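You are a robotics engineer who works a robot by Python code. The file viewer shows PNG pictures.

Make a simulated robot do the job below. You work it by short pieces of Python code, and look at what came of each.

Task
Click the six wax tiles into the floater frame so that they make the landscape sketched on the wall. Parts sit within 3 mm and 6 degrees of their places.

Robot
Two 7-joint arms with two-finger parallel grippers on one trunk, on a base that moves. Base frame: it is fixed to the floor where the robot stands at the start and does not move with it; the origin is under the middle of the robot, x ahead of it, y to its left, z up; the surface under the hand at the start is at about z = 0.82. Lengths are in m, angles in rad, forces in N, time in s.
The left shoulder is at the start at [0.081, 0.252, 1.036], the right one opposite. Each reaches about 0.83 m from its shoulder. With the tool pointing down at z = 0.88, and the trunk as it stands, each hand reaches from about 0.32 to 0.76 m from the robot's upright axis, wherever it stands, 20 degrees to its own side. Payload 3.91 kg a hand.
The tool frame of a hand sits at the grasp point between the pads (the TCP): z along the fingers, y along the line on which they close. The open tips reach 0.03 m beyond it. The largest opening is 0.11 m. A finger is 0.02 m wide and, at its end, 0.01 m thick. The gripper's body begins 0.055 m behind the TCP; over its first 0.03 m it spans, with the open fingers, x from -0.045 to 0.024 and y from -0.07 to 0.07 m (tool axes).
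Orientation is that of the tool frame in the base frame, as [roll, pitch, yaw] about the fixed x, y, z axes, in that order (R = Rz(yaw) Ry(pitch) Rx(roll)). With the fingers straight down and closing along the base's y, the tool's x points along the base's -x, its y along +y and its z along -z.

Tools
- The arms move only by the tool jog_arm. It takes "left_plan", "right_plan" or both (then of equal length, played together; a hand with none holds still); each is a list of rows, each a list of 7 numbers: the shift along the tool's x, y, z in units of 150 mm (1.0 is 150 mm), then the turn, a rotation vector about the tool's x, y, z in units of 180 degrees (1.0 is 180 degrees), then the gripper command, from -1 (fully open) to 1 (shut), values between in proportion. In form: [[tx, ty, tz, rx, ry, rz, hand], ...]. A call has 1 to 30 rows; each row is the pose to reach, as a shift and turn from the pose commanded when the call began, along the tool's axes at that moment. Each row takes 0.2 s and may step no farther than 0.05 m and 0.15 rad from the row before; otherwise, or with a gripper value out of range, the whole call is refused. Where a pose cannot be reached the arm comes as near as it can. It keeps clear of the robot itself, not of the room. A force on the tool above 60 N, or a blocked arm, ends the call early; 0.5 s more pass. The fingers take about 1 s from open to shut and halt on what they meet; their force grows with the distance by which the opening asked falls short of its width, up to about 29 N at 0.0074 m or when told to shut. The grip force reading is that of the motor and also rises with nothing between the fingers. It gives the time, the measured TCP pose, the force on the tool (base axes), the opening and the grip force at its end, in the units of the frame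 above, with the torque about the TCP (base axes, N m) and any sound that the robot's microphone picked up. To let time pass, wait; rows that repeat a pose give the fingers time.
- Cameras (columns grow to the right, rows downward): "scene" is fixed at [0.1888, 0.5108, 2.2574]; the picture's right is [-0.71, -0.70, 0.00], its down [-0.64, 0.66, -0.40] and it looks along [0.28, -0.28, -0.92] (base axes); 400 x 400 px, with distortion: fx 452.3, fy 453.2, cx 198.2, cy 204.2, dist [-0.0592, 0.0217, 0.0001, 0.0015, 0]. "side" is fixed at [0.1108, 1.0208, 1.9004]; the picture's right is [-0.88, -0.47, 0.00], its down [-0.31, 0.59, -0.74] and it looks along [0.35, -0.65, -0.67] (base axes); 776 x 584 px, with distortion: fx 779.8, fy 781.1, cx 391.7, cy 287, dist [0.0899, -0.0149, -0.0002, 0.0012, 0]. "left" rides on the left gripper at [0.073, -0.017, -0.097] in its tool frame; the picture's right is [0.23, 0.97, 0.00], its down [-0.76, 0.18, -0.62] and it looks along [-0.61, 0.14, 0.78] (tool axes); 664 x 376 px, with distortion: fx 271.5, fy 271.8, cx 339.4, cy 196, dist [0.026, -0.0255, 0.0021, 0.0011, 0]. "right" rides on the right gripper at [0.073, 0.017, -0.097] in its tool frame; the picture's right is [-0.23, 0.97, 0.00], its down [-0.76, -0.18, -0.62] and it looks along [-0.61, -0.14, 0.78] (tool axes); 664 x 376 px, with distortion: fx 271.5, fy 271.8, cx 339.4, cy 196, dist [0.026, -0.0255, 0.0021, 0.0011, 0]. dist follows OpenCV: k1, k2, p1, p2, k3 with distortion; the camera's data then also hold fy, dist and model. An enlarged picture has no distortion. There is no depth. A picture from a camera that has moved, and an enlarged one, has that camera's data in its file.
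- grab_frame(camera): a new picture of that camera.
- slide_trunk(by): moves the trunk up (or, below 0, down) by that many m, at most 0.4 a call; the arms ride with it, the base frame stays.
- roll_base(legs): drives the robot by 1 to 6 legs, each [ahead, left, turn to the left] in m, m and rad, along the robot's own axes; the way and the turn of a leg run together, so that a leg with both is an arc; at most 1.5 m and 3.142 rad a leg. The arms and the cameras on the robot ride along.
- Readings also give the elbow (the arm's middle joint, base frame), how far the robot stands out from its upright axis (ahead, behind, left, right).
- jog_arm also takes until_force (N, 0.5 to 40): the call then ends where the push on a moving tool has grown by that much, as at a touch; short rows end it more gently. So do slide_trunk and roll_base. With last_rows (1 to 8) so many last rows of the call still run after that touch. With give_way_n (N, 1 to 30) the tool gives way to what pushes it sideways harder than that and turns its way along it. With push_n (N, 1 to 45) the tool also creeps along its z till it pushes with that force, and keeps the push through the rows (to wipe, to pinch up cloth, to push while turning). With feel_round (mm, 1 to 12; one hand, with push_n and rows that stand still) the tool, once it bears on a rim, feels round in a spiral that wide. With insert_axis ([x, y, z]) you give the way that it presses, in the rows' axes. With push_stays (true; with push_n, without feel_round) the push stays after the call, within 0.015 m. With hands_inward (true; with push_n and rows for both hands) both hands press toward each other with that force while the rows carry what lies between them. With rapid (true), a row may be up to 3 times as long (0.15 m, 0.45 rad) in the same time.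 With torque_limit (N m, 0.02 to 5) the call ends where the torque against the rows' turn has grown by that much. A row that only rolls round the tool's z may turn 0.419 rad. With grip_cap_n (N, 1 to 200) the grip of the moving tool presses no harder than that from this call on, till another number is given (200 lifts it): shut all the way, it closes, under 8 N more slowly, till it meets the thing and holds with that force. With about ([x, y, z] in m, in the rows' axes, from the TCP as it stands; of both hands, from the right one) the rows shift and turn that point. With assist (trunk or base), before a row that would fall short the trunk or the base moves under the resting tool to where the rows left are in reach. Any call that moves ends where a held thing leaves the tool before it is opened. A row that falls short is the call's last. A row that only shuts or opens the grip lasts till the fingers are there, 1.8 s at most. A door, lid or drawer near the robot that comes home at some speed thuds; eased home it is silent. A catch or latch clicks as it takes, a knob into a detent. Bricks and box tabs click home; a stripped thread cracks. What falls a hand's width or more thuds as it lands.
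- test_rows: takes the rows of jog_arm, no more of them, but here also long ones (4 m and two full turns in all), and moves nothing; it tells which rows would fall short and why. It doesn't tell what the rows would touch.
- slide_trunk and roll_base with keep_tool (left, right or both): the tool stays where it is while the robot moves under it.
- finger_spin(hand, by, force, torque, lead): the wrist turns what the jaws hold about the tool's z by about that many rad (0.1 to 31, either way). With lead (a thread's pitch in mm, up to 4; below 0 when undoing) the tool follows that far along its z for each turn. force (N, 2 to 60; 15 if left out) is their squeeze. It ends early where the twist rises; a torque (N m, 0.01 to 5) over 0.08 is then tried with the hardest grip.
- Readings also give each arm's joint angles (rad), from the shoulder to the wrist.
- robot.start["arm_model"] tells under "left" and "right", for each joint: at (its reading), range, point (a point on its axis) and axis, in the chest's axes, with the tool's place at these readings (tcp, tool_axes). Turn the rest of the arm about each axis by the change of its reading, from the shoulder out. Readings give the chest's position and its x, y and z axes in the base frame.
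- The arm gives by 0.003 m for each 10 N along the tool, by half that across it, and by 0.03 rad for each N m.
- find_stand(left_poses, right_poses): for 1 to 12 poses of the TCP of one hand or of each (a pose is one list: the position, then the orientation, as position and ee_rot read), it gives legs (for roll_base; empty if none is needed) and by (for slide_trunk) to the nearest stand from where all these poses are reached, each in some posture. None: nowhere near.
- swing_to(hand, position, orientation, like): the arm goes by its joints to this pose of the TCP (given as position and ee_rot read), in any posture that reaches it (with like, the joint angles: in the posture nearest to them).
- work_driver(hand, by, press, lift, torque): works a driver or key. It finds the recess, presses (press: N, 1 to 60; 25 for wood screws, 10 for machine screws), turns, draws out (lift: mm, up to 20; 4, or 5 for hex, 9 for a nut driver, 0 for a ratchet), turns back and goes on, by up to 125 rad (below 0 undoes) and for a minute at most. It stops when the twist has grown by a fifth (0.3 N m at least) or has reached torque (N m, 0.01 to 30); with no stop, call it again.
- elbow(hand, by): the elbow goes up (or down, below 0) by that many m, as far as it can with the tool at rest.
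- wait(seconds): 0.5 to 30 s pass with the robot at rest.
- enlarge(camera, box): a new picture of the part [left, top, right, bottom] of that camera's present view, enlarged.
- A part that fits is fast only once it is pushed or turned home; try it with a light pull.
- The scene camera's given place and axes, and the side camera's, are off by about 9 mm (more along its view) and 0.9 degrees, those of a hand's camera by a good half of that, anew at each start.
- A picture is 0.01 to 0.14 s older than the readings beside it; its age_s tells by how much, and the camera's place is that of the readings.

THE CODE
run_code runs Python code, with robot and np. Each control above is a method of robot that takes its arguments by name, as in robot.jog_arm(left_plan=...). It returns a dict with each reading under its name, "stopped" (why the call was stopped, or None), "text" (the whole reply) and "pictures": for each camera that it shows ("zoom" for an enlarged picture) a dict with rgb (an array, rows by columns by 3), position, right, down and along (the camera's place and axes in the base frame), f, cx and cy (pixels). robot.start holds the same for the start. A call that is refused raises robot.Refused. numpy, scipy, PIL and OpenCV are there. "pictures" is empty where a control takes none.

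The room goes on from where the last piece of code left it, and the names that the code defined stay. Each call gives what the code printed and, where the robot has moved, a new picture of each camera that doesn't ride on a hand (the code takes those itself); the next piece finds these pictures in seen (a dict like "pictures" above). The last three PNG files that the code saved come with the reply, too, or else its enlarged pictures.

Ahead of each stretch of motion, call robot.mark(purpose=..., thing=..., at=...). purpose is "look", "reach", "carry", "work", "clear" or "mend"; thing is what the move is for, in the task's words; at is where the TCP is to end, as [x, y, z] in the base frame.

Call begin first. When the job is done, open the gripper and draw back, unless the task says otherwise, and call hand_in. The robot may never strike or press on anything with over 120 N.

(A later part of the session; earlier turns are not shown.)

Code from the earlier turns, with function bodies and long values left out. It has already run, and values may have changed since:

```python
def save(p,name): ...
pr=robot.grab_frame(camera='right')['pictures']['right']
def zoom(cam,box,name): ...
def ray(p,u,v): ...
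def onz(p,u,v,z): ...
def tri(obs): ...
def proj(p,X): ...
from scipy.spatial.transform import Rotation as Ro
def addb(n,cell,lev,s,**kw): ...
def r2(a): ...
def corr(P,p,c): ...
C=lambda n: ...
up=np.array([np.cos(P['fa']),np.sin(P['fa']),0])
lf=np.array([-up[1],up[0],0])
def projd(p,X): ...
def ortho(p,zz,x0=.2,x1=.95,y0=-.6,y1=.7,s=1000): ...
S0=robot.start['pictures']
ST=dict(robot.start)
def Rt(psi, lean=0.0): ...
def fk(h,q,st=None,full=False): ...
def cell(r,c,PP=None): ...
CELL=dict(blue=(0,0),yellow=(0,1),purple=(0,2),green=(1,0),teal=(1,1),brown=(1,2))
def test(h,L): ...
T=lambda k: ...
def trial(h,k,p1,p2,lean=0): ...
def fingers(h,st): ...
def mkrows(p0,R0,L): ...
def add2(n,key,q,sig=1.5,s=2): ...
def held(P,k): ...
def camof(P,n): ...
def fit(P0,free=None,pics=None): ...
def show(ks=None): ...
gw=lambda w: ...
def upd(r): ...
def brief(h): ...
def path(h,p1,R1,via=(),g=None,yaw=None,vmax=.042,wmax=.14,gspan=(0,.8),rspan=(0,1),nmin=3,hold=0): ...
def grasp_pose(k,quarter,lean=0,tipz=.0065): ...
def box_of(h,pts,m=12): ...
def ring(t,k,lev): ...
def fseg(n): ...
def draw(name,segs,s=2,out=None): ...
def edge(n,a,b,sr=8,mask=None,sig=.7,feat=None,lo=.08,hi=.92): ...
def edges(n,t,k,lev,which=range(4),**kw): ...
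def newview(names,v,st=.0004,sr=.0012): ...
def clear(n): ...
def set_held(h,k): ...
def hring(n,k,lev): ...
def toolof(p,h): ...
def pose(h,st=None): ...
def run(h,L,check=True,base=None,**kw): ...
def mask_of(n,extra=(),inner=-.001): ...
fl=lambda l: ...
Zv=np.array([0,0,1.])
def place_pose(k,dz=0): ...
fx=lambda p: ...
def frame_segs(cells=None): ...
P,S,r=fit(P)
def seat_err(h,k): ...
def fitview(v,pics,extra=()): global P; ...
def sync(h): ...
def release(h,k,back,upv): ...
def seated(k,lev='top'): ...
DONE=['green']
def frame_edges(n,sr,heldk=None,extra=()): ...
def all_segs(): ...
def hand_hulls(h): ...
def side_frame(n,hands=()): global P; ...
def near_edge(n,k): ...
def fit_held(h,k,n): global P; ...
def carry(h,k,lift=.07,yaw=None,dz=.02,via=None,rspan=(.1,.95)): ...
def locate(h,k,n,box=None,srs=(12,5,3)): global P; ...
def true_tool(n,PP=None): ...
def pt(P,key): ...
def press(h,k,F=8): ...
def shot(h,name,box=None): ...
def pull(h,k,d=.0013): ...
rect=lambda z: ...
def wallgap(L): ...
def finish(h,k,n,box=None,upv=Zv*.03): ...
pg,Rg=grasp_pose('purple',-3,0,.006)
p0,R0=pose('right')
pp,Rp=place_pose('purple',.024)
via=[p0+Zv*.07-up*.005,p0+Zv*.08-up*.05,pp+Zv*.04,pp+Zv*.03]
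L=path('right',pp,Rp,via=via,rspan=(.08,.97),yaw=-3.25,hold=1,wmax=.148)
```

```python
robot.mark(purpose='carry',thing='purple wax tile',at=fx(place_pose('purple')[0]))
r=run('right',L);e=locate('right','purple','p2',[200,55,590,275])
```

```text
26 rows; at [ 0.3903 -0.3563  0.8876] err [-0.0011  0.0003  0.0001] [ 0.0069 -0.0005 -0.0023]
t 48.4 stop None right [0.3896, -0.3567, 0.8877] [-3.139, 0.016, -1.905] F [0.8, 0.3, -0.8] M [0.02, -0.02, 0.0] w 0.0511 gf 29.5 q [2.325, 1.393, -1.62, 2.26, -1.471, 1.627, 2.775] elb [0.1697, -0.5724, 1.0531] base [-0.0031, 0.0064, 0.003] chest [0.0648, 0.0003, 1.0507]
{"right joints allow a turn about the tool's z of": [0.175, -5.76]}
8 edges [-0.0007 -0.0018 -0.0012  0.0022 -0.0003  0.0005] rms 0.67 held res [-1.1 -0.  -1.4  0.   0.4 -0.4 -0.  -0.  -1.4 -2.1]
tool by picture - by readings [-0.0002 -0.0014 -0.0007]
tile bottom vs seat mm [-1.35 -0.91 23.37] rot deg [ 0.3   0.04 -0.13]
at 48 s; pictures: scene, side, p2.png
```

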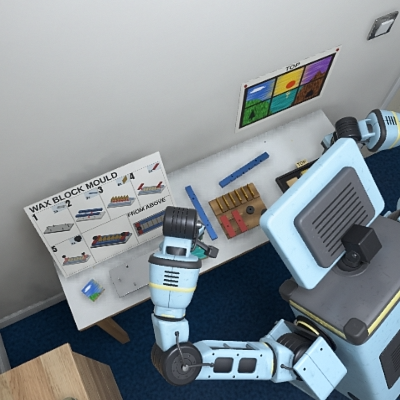

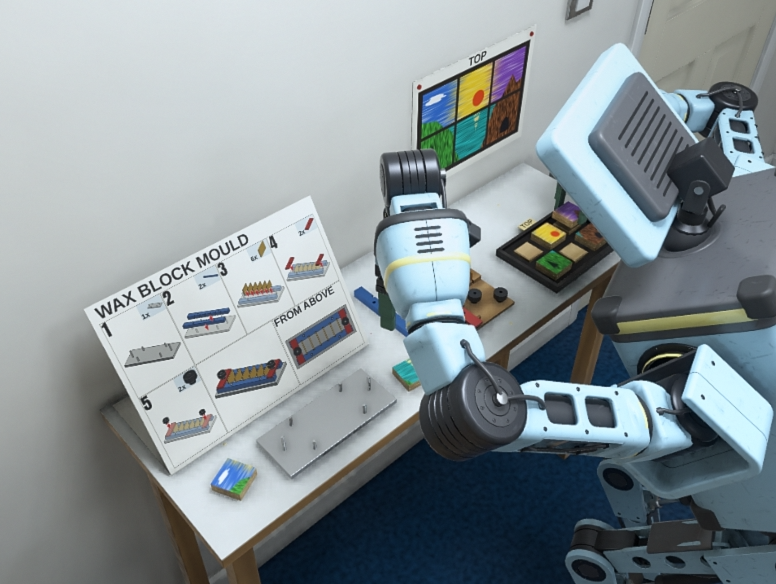

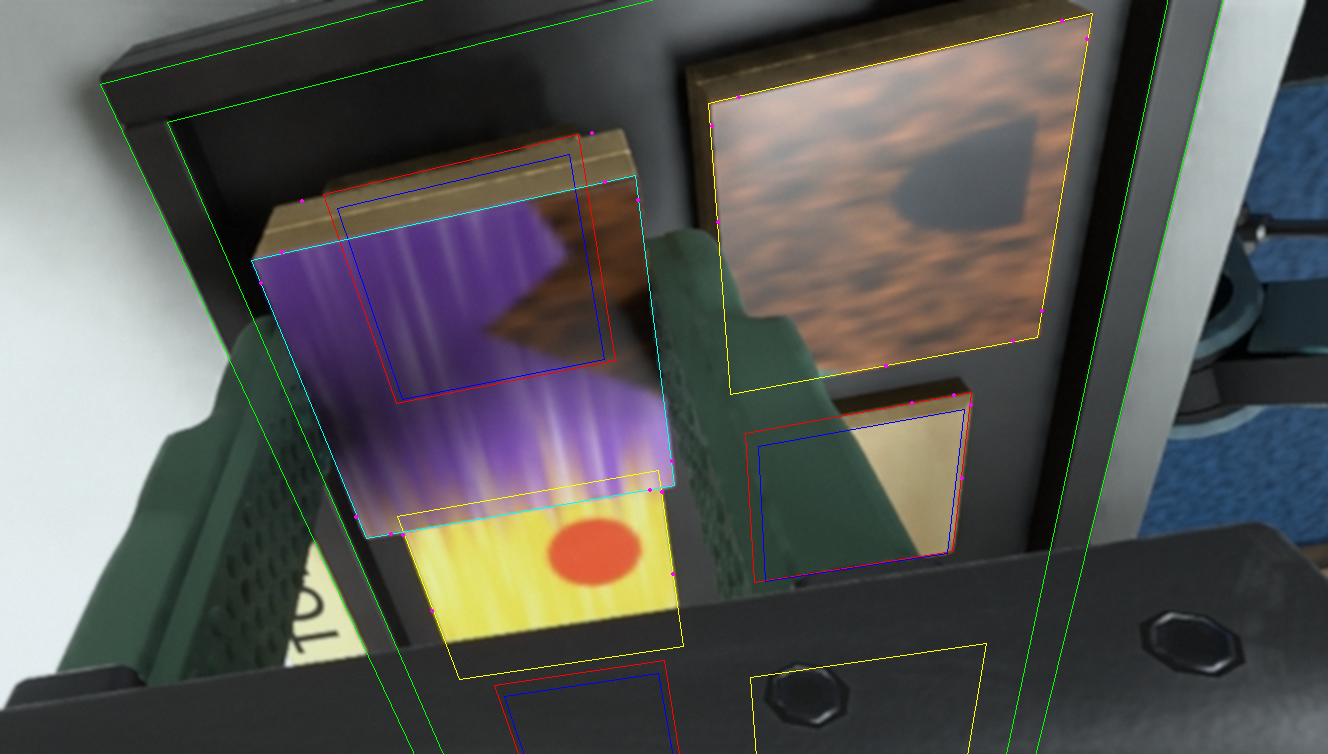

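```python
print(finish('right','purple','p3',[200,55,590,275],upv=Zv*.04))
shot('right','p4');draw('p4',[]);
print(ST['stands out'])
```

```text
11 rows; at [ 0.3915 -0.3554  0.8642] err [0.0001 0.0012 0.0086] [-0.0004  0.0018  0.0029]
t 50.9 stop stopped in row 10 (right hand): the force on the tool changed by as much as was asked; the commanded pose now lies on the row's line, as far along as the tool got right [0.3915, -0.3559, 0.8643] [-3.137, 0.006, -1.901] F [0.1, -0.9, 1.0] M [0.0, 0.0, 0.02] w 0.0511 gf 29.0 q [2.354, 1.384, -1.73, 2.262, -1.52, 1.566, 2.775] elb [0.1717, -0.574, 1.0535] base [-0.0031, 0.0064, 0.003] chest [0.0638, 0.0005, 1.0493]
{"right joints allow a turn about the tool's z of": [0.175, -5.76], 'heard': 'snap', 'stopped in row 10 (right hand)': "the force on the tool changed by as much as was asked; the commanded pose now lies on the row's line, as far along as the tool got"}
tile bottom vs seat mm [0.06 1.18 0.65] rot deg [-0.02  0.1   0.16]
7 edges [-0.0005 -0.0015 -0.0008  0.0016 -0.0022  0.0005] rms 0.77 held res [-1.1 -0.  -2.9  0.4 -1.4 -0.  -1.1 -0.7 -1.1 -0.7]
tool by picture - by readings [ 0.0001 -0.0016 -0.0001]
tile bottom vs seat mm [ 0.19 -0.45  0.51] rot deg [-0.04  0.06  0.15]
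3 rows; at [ 0.3925 -0.3554  0.8652] err [ 0.0008  0.0016 -0.0003] [-0.0019  0.0009  0.0013]
t 51.7 stop None right [0.3927, -0.3554, 0.8653] [-3.138, 0.007, -1.899] F [-0.5, 0.9, -3.5] M [-0.08, 0.03, 0.08] w 0.0511 gf 29.2 q [2.356, 1.381, -1.728, 2.262, -1.52, 1.571, 2.777] elb [0.1697, -0.5748, 1.0523] base [-0.0031, 0.0064, 0.003] chest [0.064, 0.0004, 1.0493]
{'left_mean force': [0.19, -0.04, 0.26], 'right_mean force': [-0.34, -0.78, -3.25], "right joints allow a turn about the tool's z of": [0.175, -5.76]}
7 edges [ 0.0003 -0.0019 -0.0005  0.0012 -0.0009  0.001 ] rms 0.79 held res [-1.1 -0.  -2.9  0.4 -1.8  0.  -0.7 -0.7 -1.1 -0.7]
tool by picture - by readings [-0.0006 -0.0018 -0.0007]
tile bottom vs seat mm [ 0.33 -0.69  0.91] rot deg [-0.2   0.15  0.2 ]
8 rows; at [ 0.3911 -0.3547  0.9042] err [-0.0007  0.0025  0.0013] [ 0.0034 -0.0018  0.0013]
t 53.9 stop None right [0.391, -0.355, 0.9041] [-3.138, 0.008, -1.897] F [0.7, 0.8, 0.2] M [0.0, 0.0, 0.01] w 0.0561 gf 0.0 q [2.41, 1.375, -1.651, 2.25, -1.428, 1.66, 2.779] elb [0.1753, -0.5749, 1.0579] base [-0.0031, 0.0064, 0.003] chest [0.0639, 0.0005, 1.0493]
{"right joints allow a turn about the tool's z of": [0.175, -5.76]}
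True
[0.523, 0.316, 0.544, 0.641]
at 54 s; pictures: scene, side, p3a.png, p3b.png, p4.png
```

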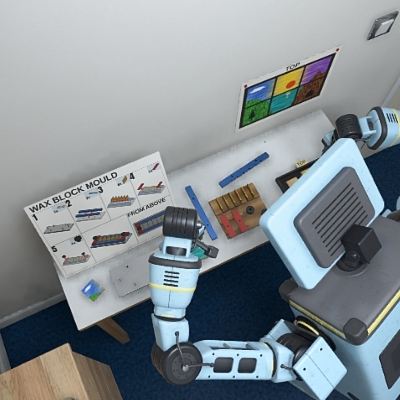

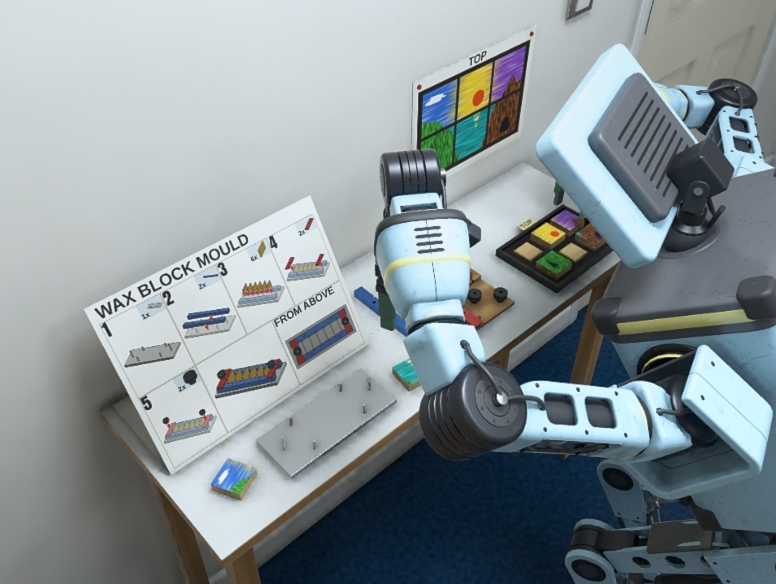

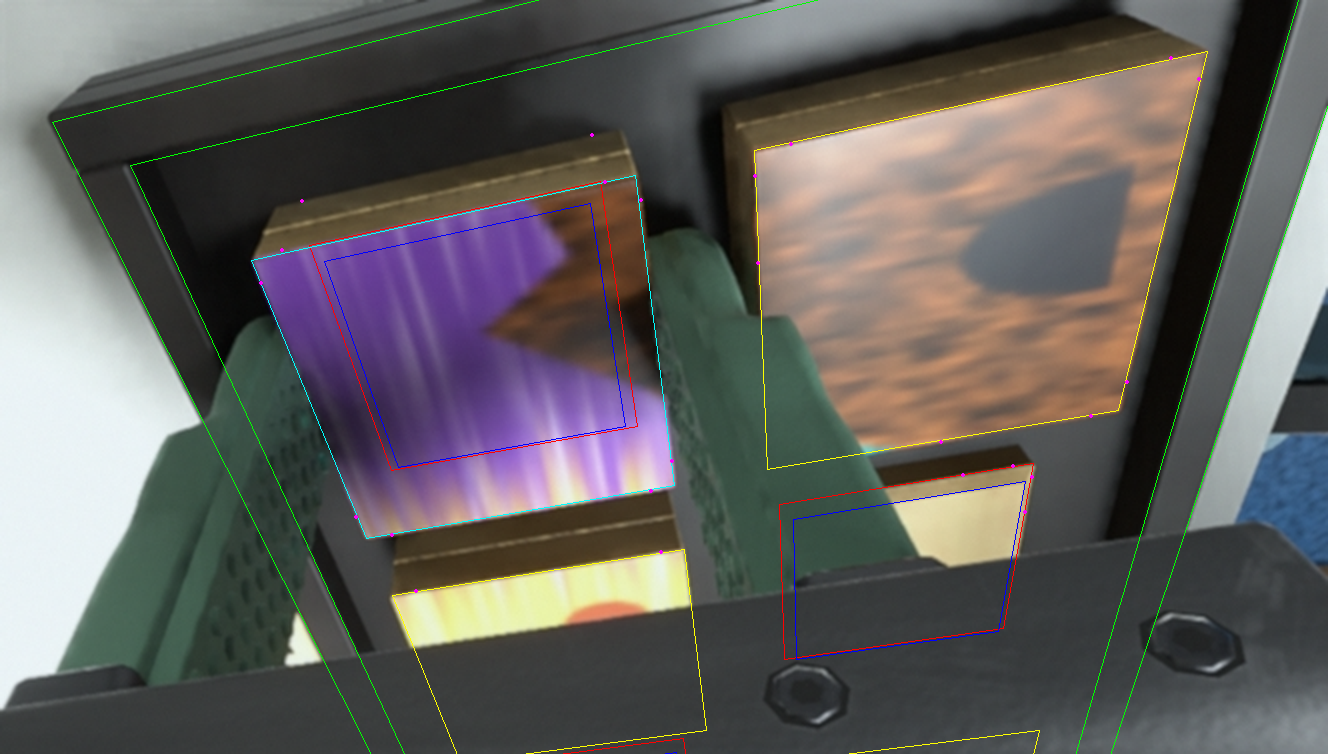

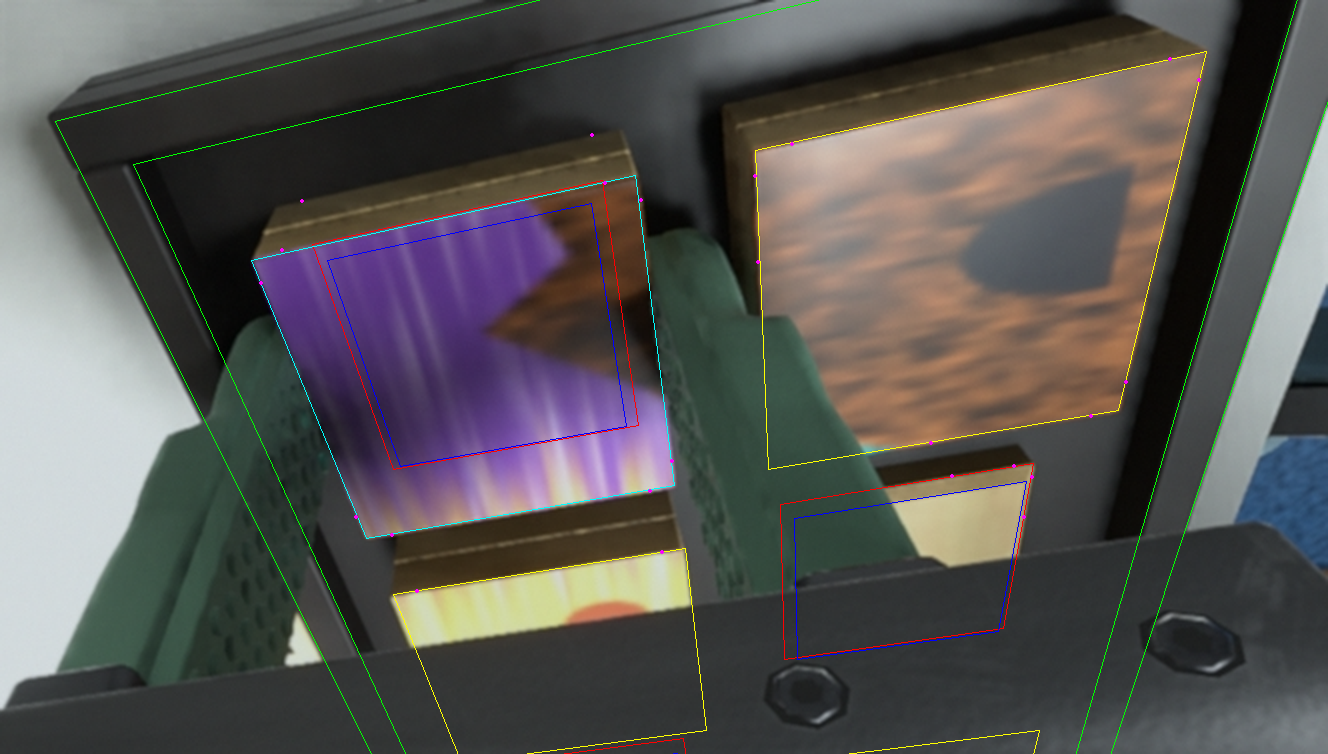

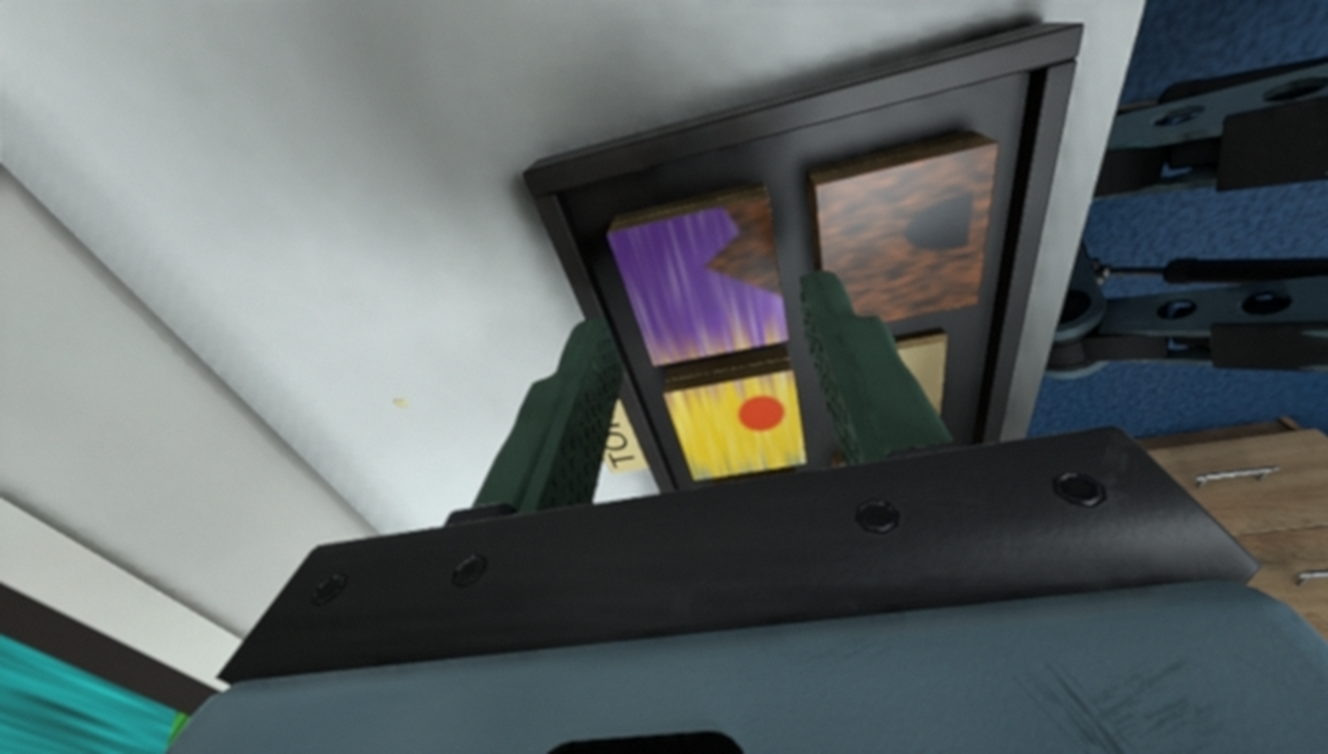

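```python
for q in [(115,595),(293,543),(420,497),(170,604)]: print('floor thing',onz(camof(P,'g4'),q[0]/2,q[1]/2,0))
for q in [(510,15),(1045,92)]: print('table leg',onz(corr(P,pr,'right'),q[0]/2,q[1]/2,0))
for a,b in [((84,307),(24,208)),((310,196),(158,152)),((170,477),(66,278))]: print('board',tri([(corr(P,S0['side'],'side'),*a),(corr(P,S0['scene'],'scene'),*b)]))
bc=np.r_[ST['robot x, y, heading'][:2],0]
def trial2(beta,k,qt,lean=0):
    Rb=Ro.from_euler('z',-beta).as_matrix();p1=P[k+'a']+qt*np.pi/2;p2=P['fa']+qt*np.pi/2
    L=[(np.r_[T(k),.93],Rt(p1,lean)),(np.r_[T(k),.853],Rt(p1,lean)),(np.r_[T(k),.95],Rt(p1,lean)),(np.r_[(T(k)+cell(*CELL[k]))/2,.96],Rt((p1+p2)/2,lean)),(np.r_[cell(*CELL[k]),.93],Rt(p2,lean)),(np.r_[cell(*CELL[k]),.855],Rt(p2,lean))]
    print(beta,k,qt,lean,'=>',test('left',[(bc+Rb@(p-bc),Rb@R) for p,R in L])[:150])
for beta in(-.15,-.25,-.35,-.45,-.55):
    for k in('blue','teal'): trial2(beta,k,0)
```

```text
floor thing [-3.7233 -0.7265  0.    ]
floor thing [-2.3001 -0.9544  0.    ]
floor thing [-1.4565 -1.0321  0.    ]
floor thing [-3.7173 -0.959   0.    ]
table leg [ 0.2888 -0.3929  0.    ]
table leg [0.6299 0.5468 0.    ]
board (array([0.8899, 0.4941, 1.0902]), [0.0009, 0.0009])
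board (array([0.7483, 0.1023, 1.0865]), [0.0005, 0.0005])
board (array([0.7555, 0.545 , 0.8138]), [0.0009, 0.0009])
-0.15 blue 0 0 => left hand would fall short: row 1, 2, 3, 5, 6 (row 1: joint 7 at its end (1 is at the shoulder); short by 0.013 m and 0.0 rad; another posture of the 
-0.15 teal 0 0 => left hand would fall short: row 5, 6 (row 5: the arm would meet the robot's body; short by 0.076 m and 0.035 rad; no clear posture reaches the last po
-0.25 blue 0 0 => left hand would fall short: row 1, 3 (row 1: joint 7 at its end (1 is at the shoulder); short by 0.007 m and 0.0 rad; another posture of the arm reach
-0.25 teal 0 0 => left hand would fall short: row 5, 6 (row 5: the arm would meet the robot's body; short by 0.036 m and 0.017 rad; the last pose is in reach with the t
-0.35 blue 0 0 => left hand would fall short: row 1, 3 (row 1: joint 7 at its end (1 is at the shoulder); short by 0.005 m and 0.0 rad; another posture of the arm reach
-0.35 teal 0 0 => every row is in reach
-0.45 blue 0 0 => left hand would fall short: row 1, 2, 3 (row 1: joint 7 at its end (1 is at the shoulder); short by 0.013 m and 0.017 rad; another posture of the arm 
-0.45 teal 0 0 => every row is in reach
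-0.55 blue 0 0 => left hand would fall short: row 1, 2, 3 (row 1: joint 1, 6 at its end (1 is at the shoulder); short by 0.358 m and 0.419 rad; another posture of the a
-0.55 teal 0 0 => every row is in reach
at 54 s; pictures: scene, side
```

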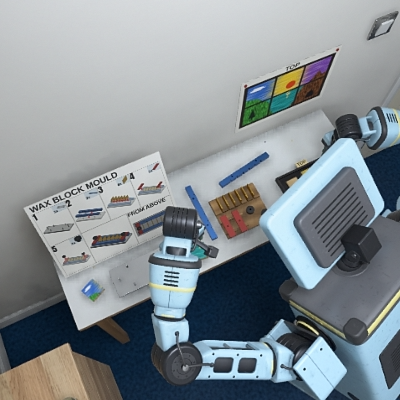

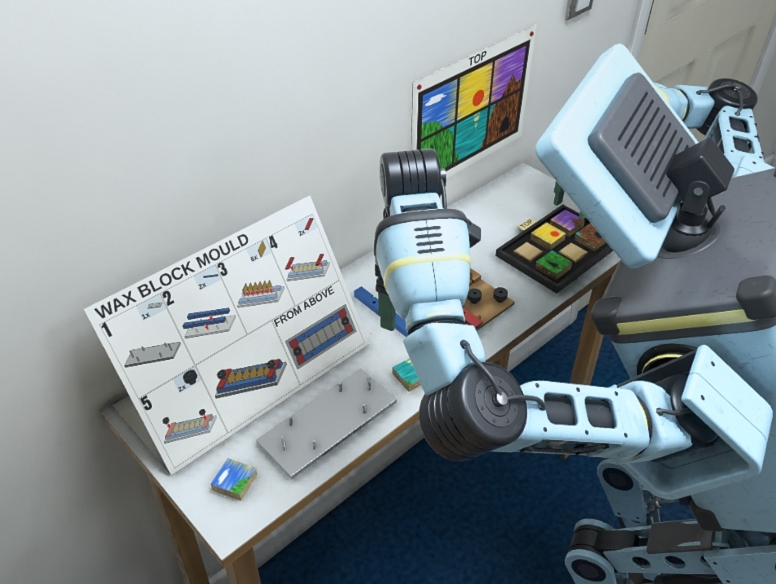

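```python
for qt,lean in[(1,0),(0,.12),(0,.2)]: trial2(-.38,'blue',qt,lean)
trial2(-.38,'teal',1,0);trial2(-.38,'teal',0,0)
zoom('side',[616,0,776,200],'s_door');
```

```text
-0.38 blue 1 0 => every row is in reach
-0.38 blue 0 0.12 => every row is in reach
-0.38 blue 0 0.2 => every row is in reach
-0.38 teal 1 0 => every row is in reach
-0.38 teal 0 0 => every row is in reach
at 54 s; pictures: scene, side, s_door.png
```

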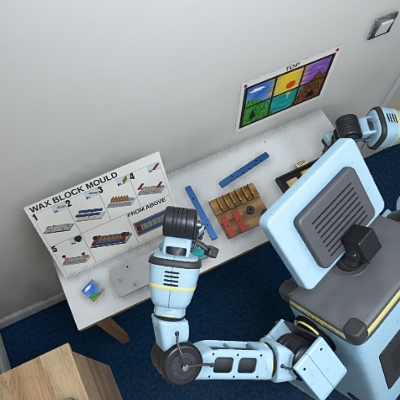

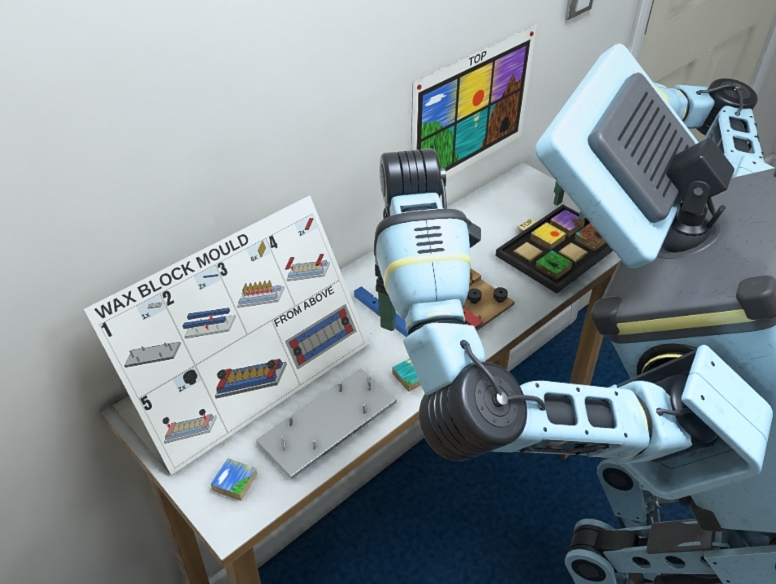

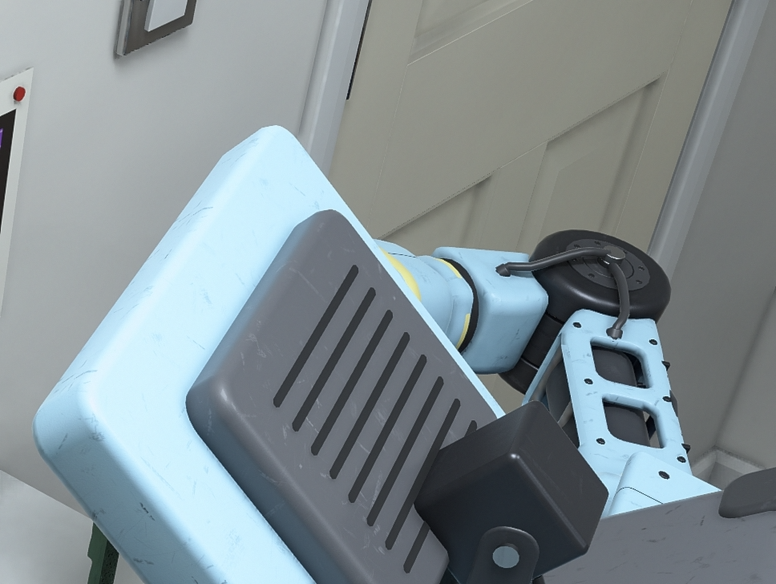

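```python
sync('left')
pg,Rg=grasp_pose('blue',0,.2,.007);p0,R0=pose('left')
L=path('left',pg,Rg,via=[pg-Rg[:,2]*.14,pg-Rg[:,2]*.08],g=gw(.072),rspan=(-.0001,.7),gspan=(0,.7),vmax=.04,hold=1)+[(pg,Rg,1.)]*2
print(np.array([l[0] for l in L]))
robot.mark(purpose='reach',thing='blue wax tile',at=fx(pg))
r=run('left',L)
set_held('left','blue');fit_held('left','blue','u1');side_frame('s15',['right'])
```

```text
[[0.4784 0.2837 1.1232]
 [0.4934 0.3066 1.1093]
 [0.5121 0.3348 1.0914]
 [0.5308 0.3627 1.0728]
 [0.5493 0.39   1.0533]
 [0.5676 0.4166 1.0326]
 [0.5856 0.4419 1.0102]
 [0.603  0.4654 0.9854]
 [0.6193 0.4856 0.9572]
 [0.6333 0.5    0.9247]
 [0.6432 0.5064 0.8908]
 [0.6483 0.5077 0.8674]
 [0.6507 0.5079 0.8557]
 [0.6507 0.5079 0.8557]
 [0.6507 0.5079 0.8557]
 [0.6507 0.5079 0.8557]]
16 rows; at [0.6517 0.5077 0.8552] err [ 0.001  -0.0002 -0.0005] [ 0.001  -0.0001 -0.0019]
t 57.9 stop None left [0.6507, 0.507, 0.8541] [3.141, 0.199, -3.039] F [0.3, 0.7, -0.4] M [0.02, -0.02, -0.01] w 0.0515 gf 28.7 q [2.217, 0.92, -1.679, 1.005, -1.546, 1.342, -2.951] elb [0.3083, 0.5005, 1.0481] base [-0.0031, 0.0064, 0.003] chest [0.0647, -0.0003, 1.0508]
{'left_mean force': [-0.38, -0.17, -0.06], 'right_mean force': [0.01, 0.15, 0.06], "left joints allow a turn about the tool's z of": [0.0, -5.934]}
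held nominal [-0.0002  0.0003  0.0188]
held [ 0.0011 -0.0001  0.0169  0.0028  0.0045  0.0027] 5 rms 1.15
frame 22 edges [ 0.3828 -0.2814 -0.3271] rms 0.32
at 58 s; pictures: scene, side, u1.png, s15.png
```

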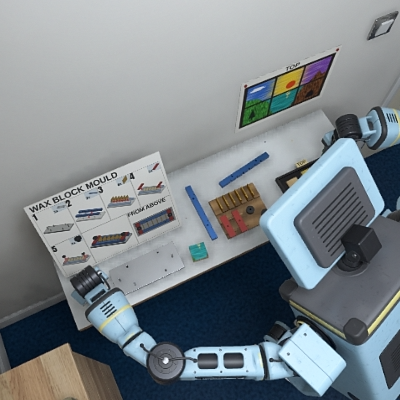

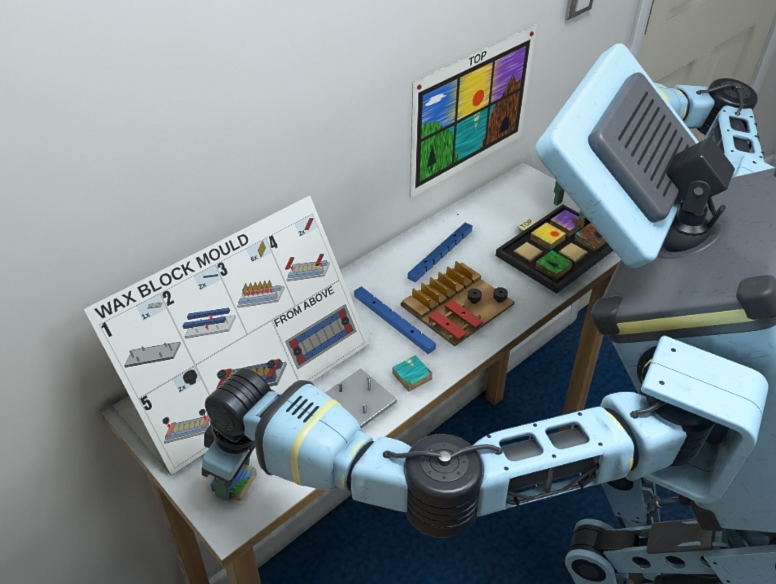

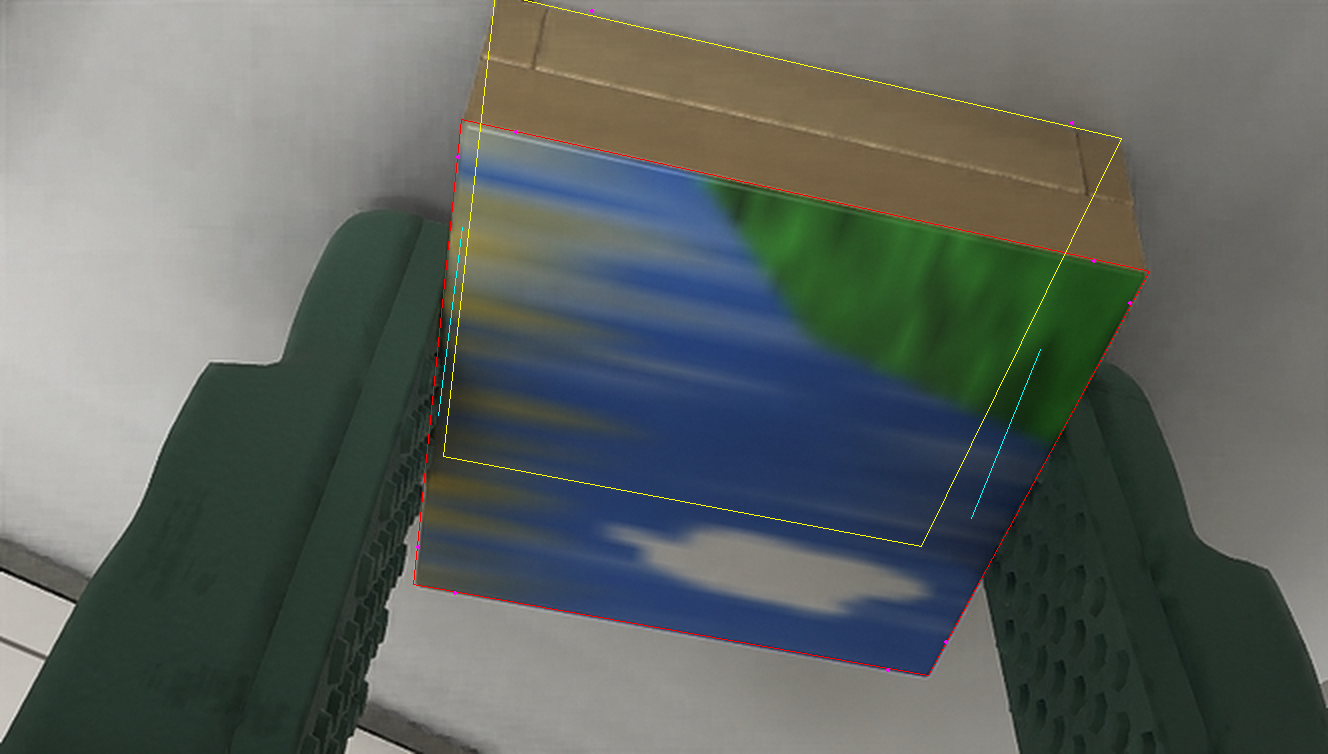

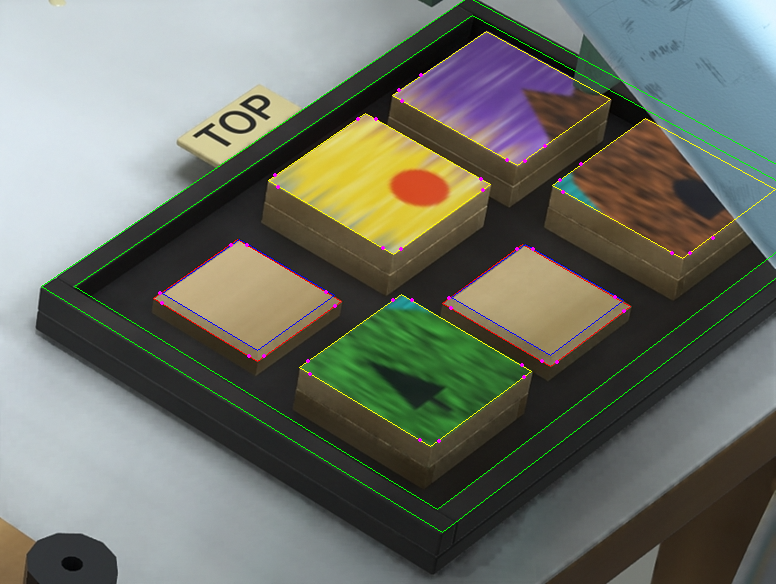

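```python
beta=-.39;Rb=Ro.from_euler('z',-beta).as_matrix()
pp,Rp=place_pose('blue',.07);pq=bc+Rb@(pp-bc);Rq=Rb@Rp;p0,R0=pose('left')
L=path('left',pq,Rq,via=[p0-R0[:,2]*.12,p0-R0[:,2]*.13-lf*.03,pq+np.array([0,.15,.02])],rspan=(.15,.95),vmax=.047)
print(np.array([l[0] for l in L]))
robot.mark(purpose='carry',thing='blue wax tile',at=fx(place_pose('blue')[0]))
r=run('left',L)
if r['stopped'] is None and r['left_width']>.045:
    r=upd(robot.roll_base(legs=[[0,0,beta]]));print(r['text']);sync('left');sync('right');seat_err('left','blue')
    shot('left','u2',[130,20,520,240]);draw('u2',all_segs()+[(hring('u2','blue','top'),'cyan')])
```

```text
[[ 0.6479  0.507   0.873 ]
 [ 0.639   0.5006  0.9077]
 [ 0.6234  0.4738  0.94  ]
 [ 0.6071  0.4338  0.9544]
 [ 0.592   0.3912  0.96  ]
 [ 0.5777  0.3478  0.9618]
 [ 0.5642  0.3042  0.9616]
 [ 0.5513  0.2605  0.96  ]
 [ 0.5391  0.2166  0.9576]
 [ 0.5275  0.1725  0.9546]
 [ 0.5168  0.1283  0.951 ]
 [ 0.507   0.0839  0.947 ]
 [ 0.4985  0.0393  0.9426]
 [ 0.4925 -0.0028  0.938 ]
 [ 0.4901 -0.031   0.9346]
 [ 0.4897 -0.0452  0.9328]]
16 rows; at [ 0.4904 -0.0477  0.9331] err [ 0.0007 -0.0026  0.0003] [-0.0053  0.0019  0.004 ]
t 61.6 stop None left [0.4905, -0.048, 0.9334] [-3.138, 0.203, -3.072] F [-0.4, -0.1, 0.7] M [0.01, 0.0, 0.01] w 0.0515 gf 28.9 q [2.431, 0.099, -1.634, 1.62, -1.504, 1.524, -1.559] elb [0.4022, 0.2559, 1.1273] base [-0.0031, 0.0064, 0.003] chest [0.0643, -0.0003, 1.0492]
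{"left joints allow a turn about the tool's z of": [1.396, -4.538]}
time: 63.2
left_position: [0.4366, -0.2291, 0.9338]
left_ee_rot: [3.139, 0.207, 2.823]
left_ft_force: [0.1, 0.7, -0.7]
left_moment: [0.02, 0.0, 0.01]
left_width: 0.0515
left_grip_force: 28.7
left_joint angles: [2.433, 0.096, -1.637, 1.62, -1.508, 1.525, -1.555]
left_elbow: [0.4707, 0.0847, 1.1273]
right_position: [0.2291, -0.4762, 0.9047]
right_ee_rot: [-3.138, 0.009, -2.286]
right_ft_force: [-0.4, -0.6, -1.3]
right_moment: [-0.01, -0.01, 0.02]
right_width: 0.0561
right_grip_force: 0.1
right_joint angles: [2.41, 1.375, -1.651, 2.25, -1.428, 1.662, 2.779]
right_elbow: [-0.0572, -0.5939, 1.0574]
trunk travel left (down, up): [-0.299, 0.215]
robot x, y, heading: [-0.0003, 0.0019, -0.388]
stands out: [0.523, 0.316, 0.32, 0.641]
chest position: [0.0599, -0.0233, 1.0498]
chest axes: [[0.7708, -0.3138, -0.5544], [0.3769, 0.9263, -0.0002], [0.5136, -0.2088, 0.8322]]
tile bottom vs seat mm [ 3.86  0.11 70.77] rot deg [-0.1  -0.14  0.44]
at 63 s; pictures: scene, side, u2.png
```

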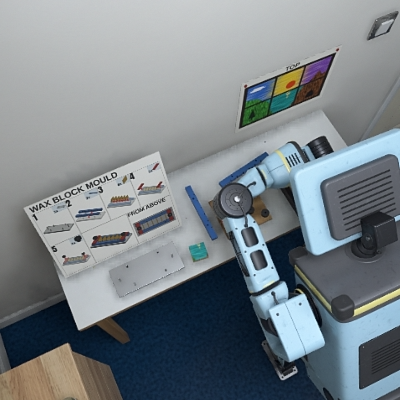

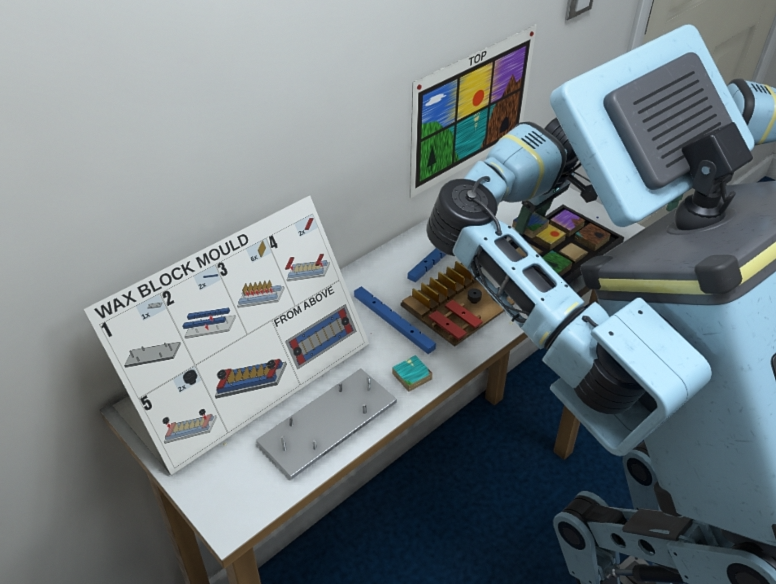

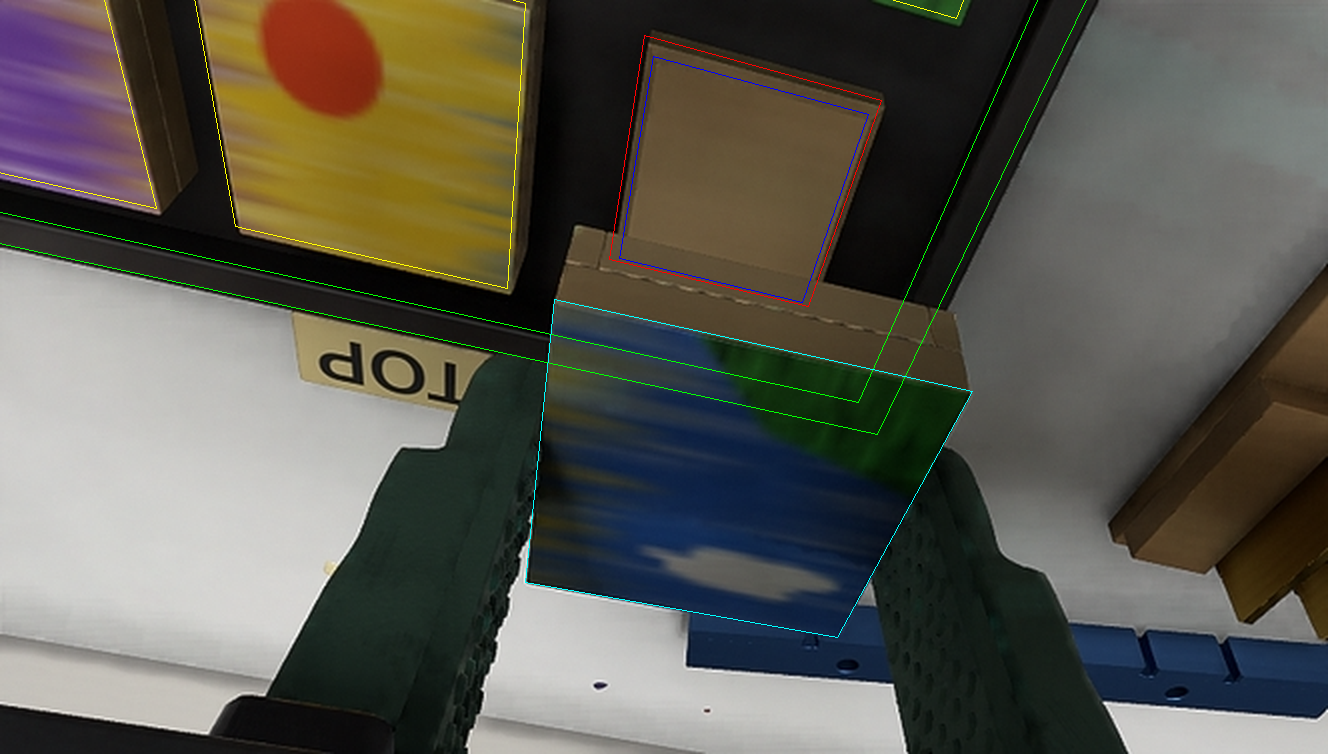

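```python
e=locate('left','blue','u3',[110,0,500,220])
pp,Rp=place_pose('blue',.021)
r=run('left',path('left',pp,Rp,vmax=.02,hold=1));e=locate('left','blue','u4',[100,5,490,225])
```

```text
10 edges [-0.0005 -0.0008 -0.0001  0.0013 -0.0005  0.0001] rms 0.57 held res [-1.1 -0.4  1.4 -0.   1.1  1.8  0.4  0.4  1.1  1.1]
tool by picture - by readings [-0.0002 -0.0004 -0.0013]
tile bottom vs seat mm [ 3.57 -0.35 69.46] rot deg [-0.15 -0.06  0.37]
5 rows; at [ 0.432  -0.2295  0.8856] err [-0.0011 -0.0008  0.0018] [-0.0014 -0.0021 -0.0001]
t 64.4 stop None left [0.432, -0.2309, 0.8859] [3.139, 0.208, 2.816] F [0.4, 0.3, -0.9] M [-0.01, -0.02, -0.02] w 0.0515 gf 29.0 q [2.361, 0.091, -1.693, 1.655, -1.585, 1.464, -1.518] elb [0.4778, 0.0784, 1.1013] base [-0.0003, 0.0019, -0.39] chest [0.0596, -0.0236, 1.0498]
{"left joints allow a turn about the tool's z of": [1.396, -4.538]}
10 edges [-0.0006 -0.0003  0.0005  0.     -0.0011  0.0004] rms 0.59 held res [-1.1 -0.4  0.4  0.7  0.7  1.8  0.4 -0.4  1.4  1.4]
tool by picture - by readings [-0.     -0.0001 -0.0013]
tile bottom vs seat mm [-1.05 -0.96 21.49] rot deg [-0.1  -0.08 -0.08]
at 64 s; pictures: scene, side, u3.png, u4.png
```

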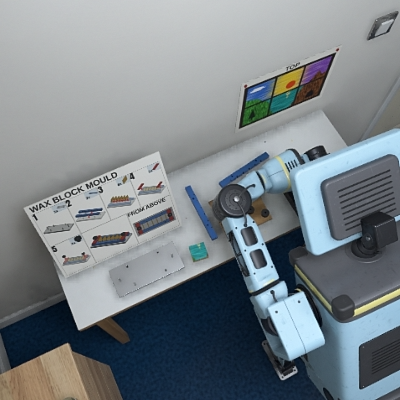

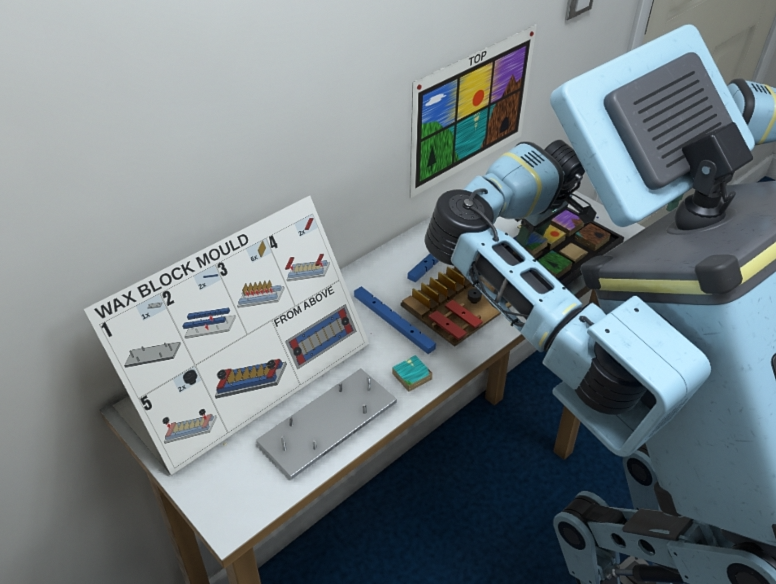

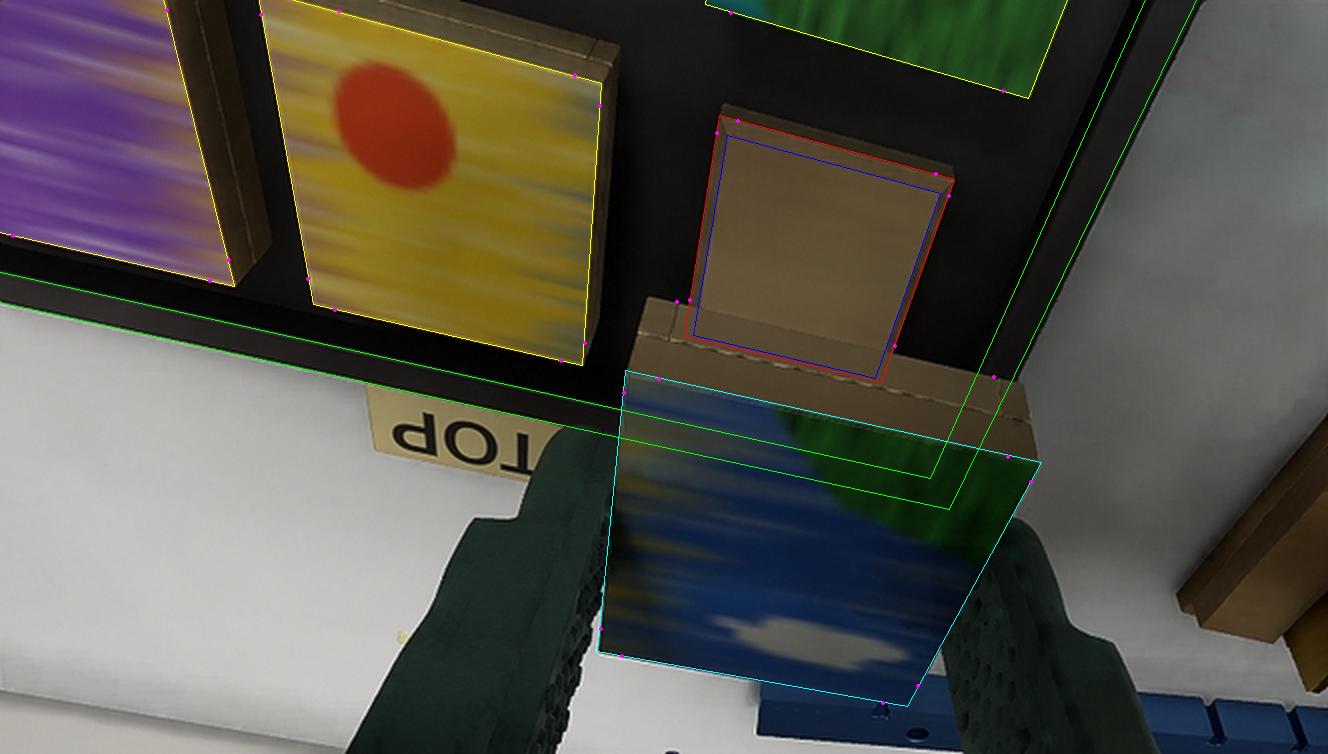

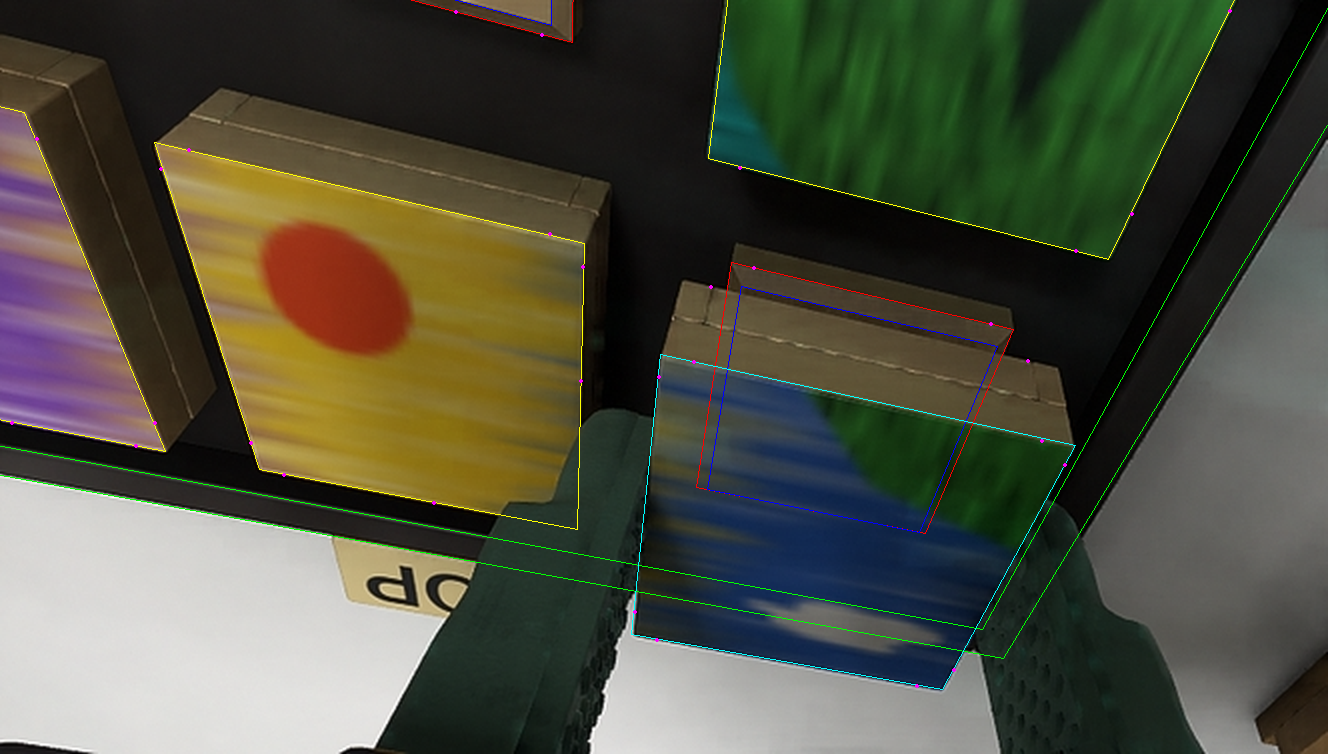

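```python
print(finish('left','blue','u5',[100,5,490,225]))
```

```text
10 rows; at [ 0.4326 -0.228   0.8652] err [-0.0005  0.0006  0.0104] [-0.0045  0.0013  0.0004]
t 66.7 stop stopped in row 8 (left hand): the force on the tool changed by as much as was asked; the commanded pose now lies on the row's line, as far along as the tool got left [0.4327, -0.2279, 0.8659] [-3.14, 0.204, 2.817] F [-1.5, -1.8, 0.9] M [0.02, 0.04, 0.0] w 0.0515 gf 29.2 q [2.327, 0.094, -1.717, 1.663, -1.62, 1.436, -1.506] elb [0.4757, 0.0819, 1.091] base [-0.0003, 0.0019, -0.39] chest [0.0594, -0.0237, 1.0498]
{"left joints allow a turn about the tool's z of": [1.396, -4.538], 'heard': 'snap', 'stopped in row 8 (left hand)': "the force on the tool changed by as much as was asked; the commanded pose now lies on the row's line, as far along as the tool got"}
tile bottom vs seat mm [-0.58  0.47  2.43] rot deg [-0.26  0.07  0.02]
9 edges [ 0.0001 -0.0008  0.0013  0.0001 -0.0002 -0.004 ] rms 1.25 held res [-1.1 -1.1  0.   0.4  0.7  3.2  0.   0.   1.4  1.8]
tool by picture - by readings [ 0.0004 -0.0004 -0.0022]
tile bottom vs seat mm [-0.19 -0.02  0.26] rot deg [-0.46  0.02  0.14]
3 rows; at [ 0.4347 -0.2266  0.8648] err [0.0018 0.0018 0.0004] [ 0.0043  0.0009 -0.0018]
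t 67.3 stop None left [0.4348, -0.2265, 0.864] [-3.14, 0.204, 2.817] F [-0.3, -0.6, -2.7] M [-0.03, 0.04, -0.02] w 0.0515 gf 28.7 q [2.328, 0.099, -1.717, 1.665, -1.62, 1.438, -1.508] elb [0.4798, 0.0798, 1.0927] base [-0.0003, 0.0019, -0.39] chest [0.0596, -0.0237, 1.0497]
{'left_mean force': [-0.96, -1.2, -2.38], 'right_mean force': [-0.28, 0.29, 0.12], "left joints allow a turn about the tool's z of": [1.396, -4.538]}
8 edges [-0.0016 -0.002   0.0006  0.002  -0.0036  0.0013] rms 1.08 held res [-1.1 -1.1 -0.   0.4  0.7  3.2 -0.  -0.   1.4  1.4]
tool by picture - by readings [-0.001  -0.0025 -0.002 ]
tile bottom vs seat mm [ 0.44 -0.56  0.04] rot deg [-0.27  0.15 -0.26]
8 rows; at [ 0.4351 -0.2265  0.8939] err [0.0015 0.0025 0.0026] [ 0.008  -0.0078  0.0052]
t 69.4 stop None left [0.435, -0.2274, 0.8939] [3.134, 0.209, 2.816] F [-0.7, -0.2, 0.0] M [0.0, 0.01, 0.01] w 0.0563 gf 0.1 q [2.37, 0.099, -1.679, 1.653, -1.576, 1.484, -1.529] elb [0.4757, 0.0812, 1.1027] base [-0.0003, 0.0019, -0.39] chest [0.0596, -0.0235, 1.0498]
{"left joints allow a turn about the tool's z of": [1.396, -4.538]}
True
at 69 s; pictures: scene, side, u5a.png, u5b.png
```

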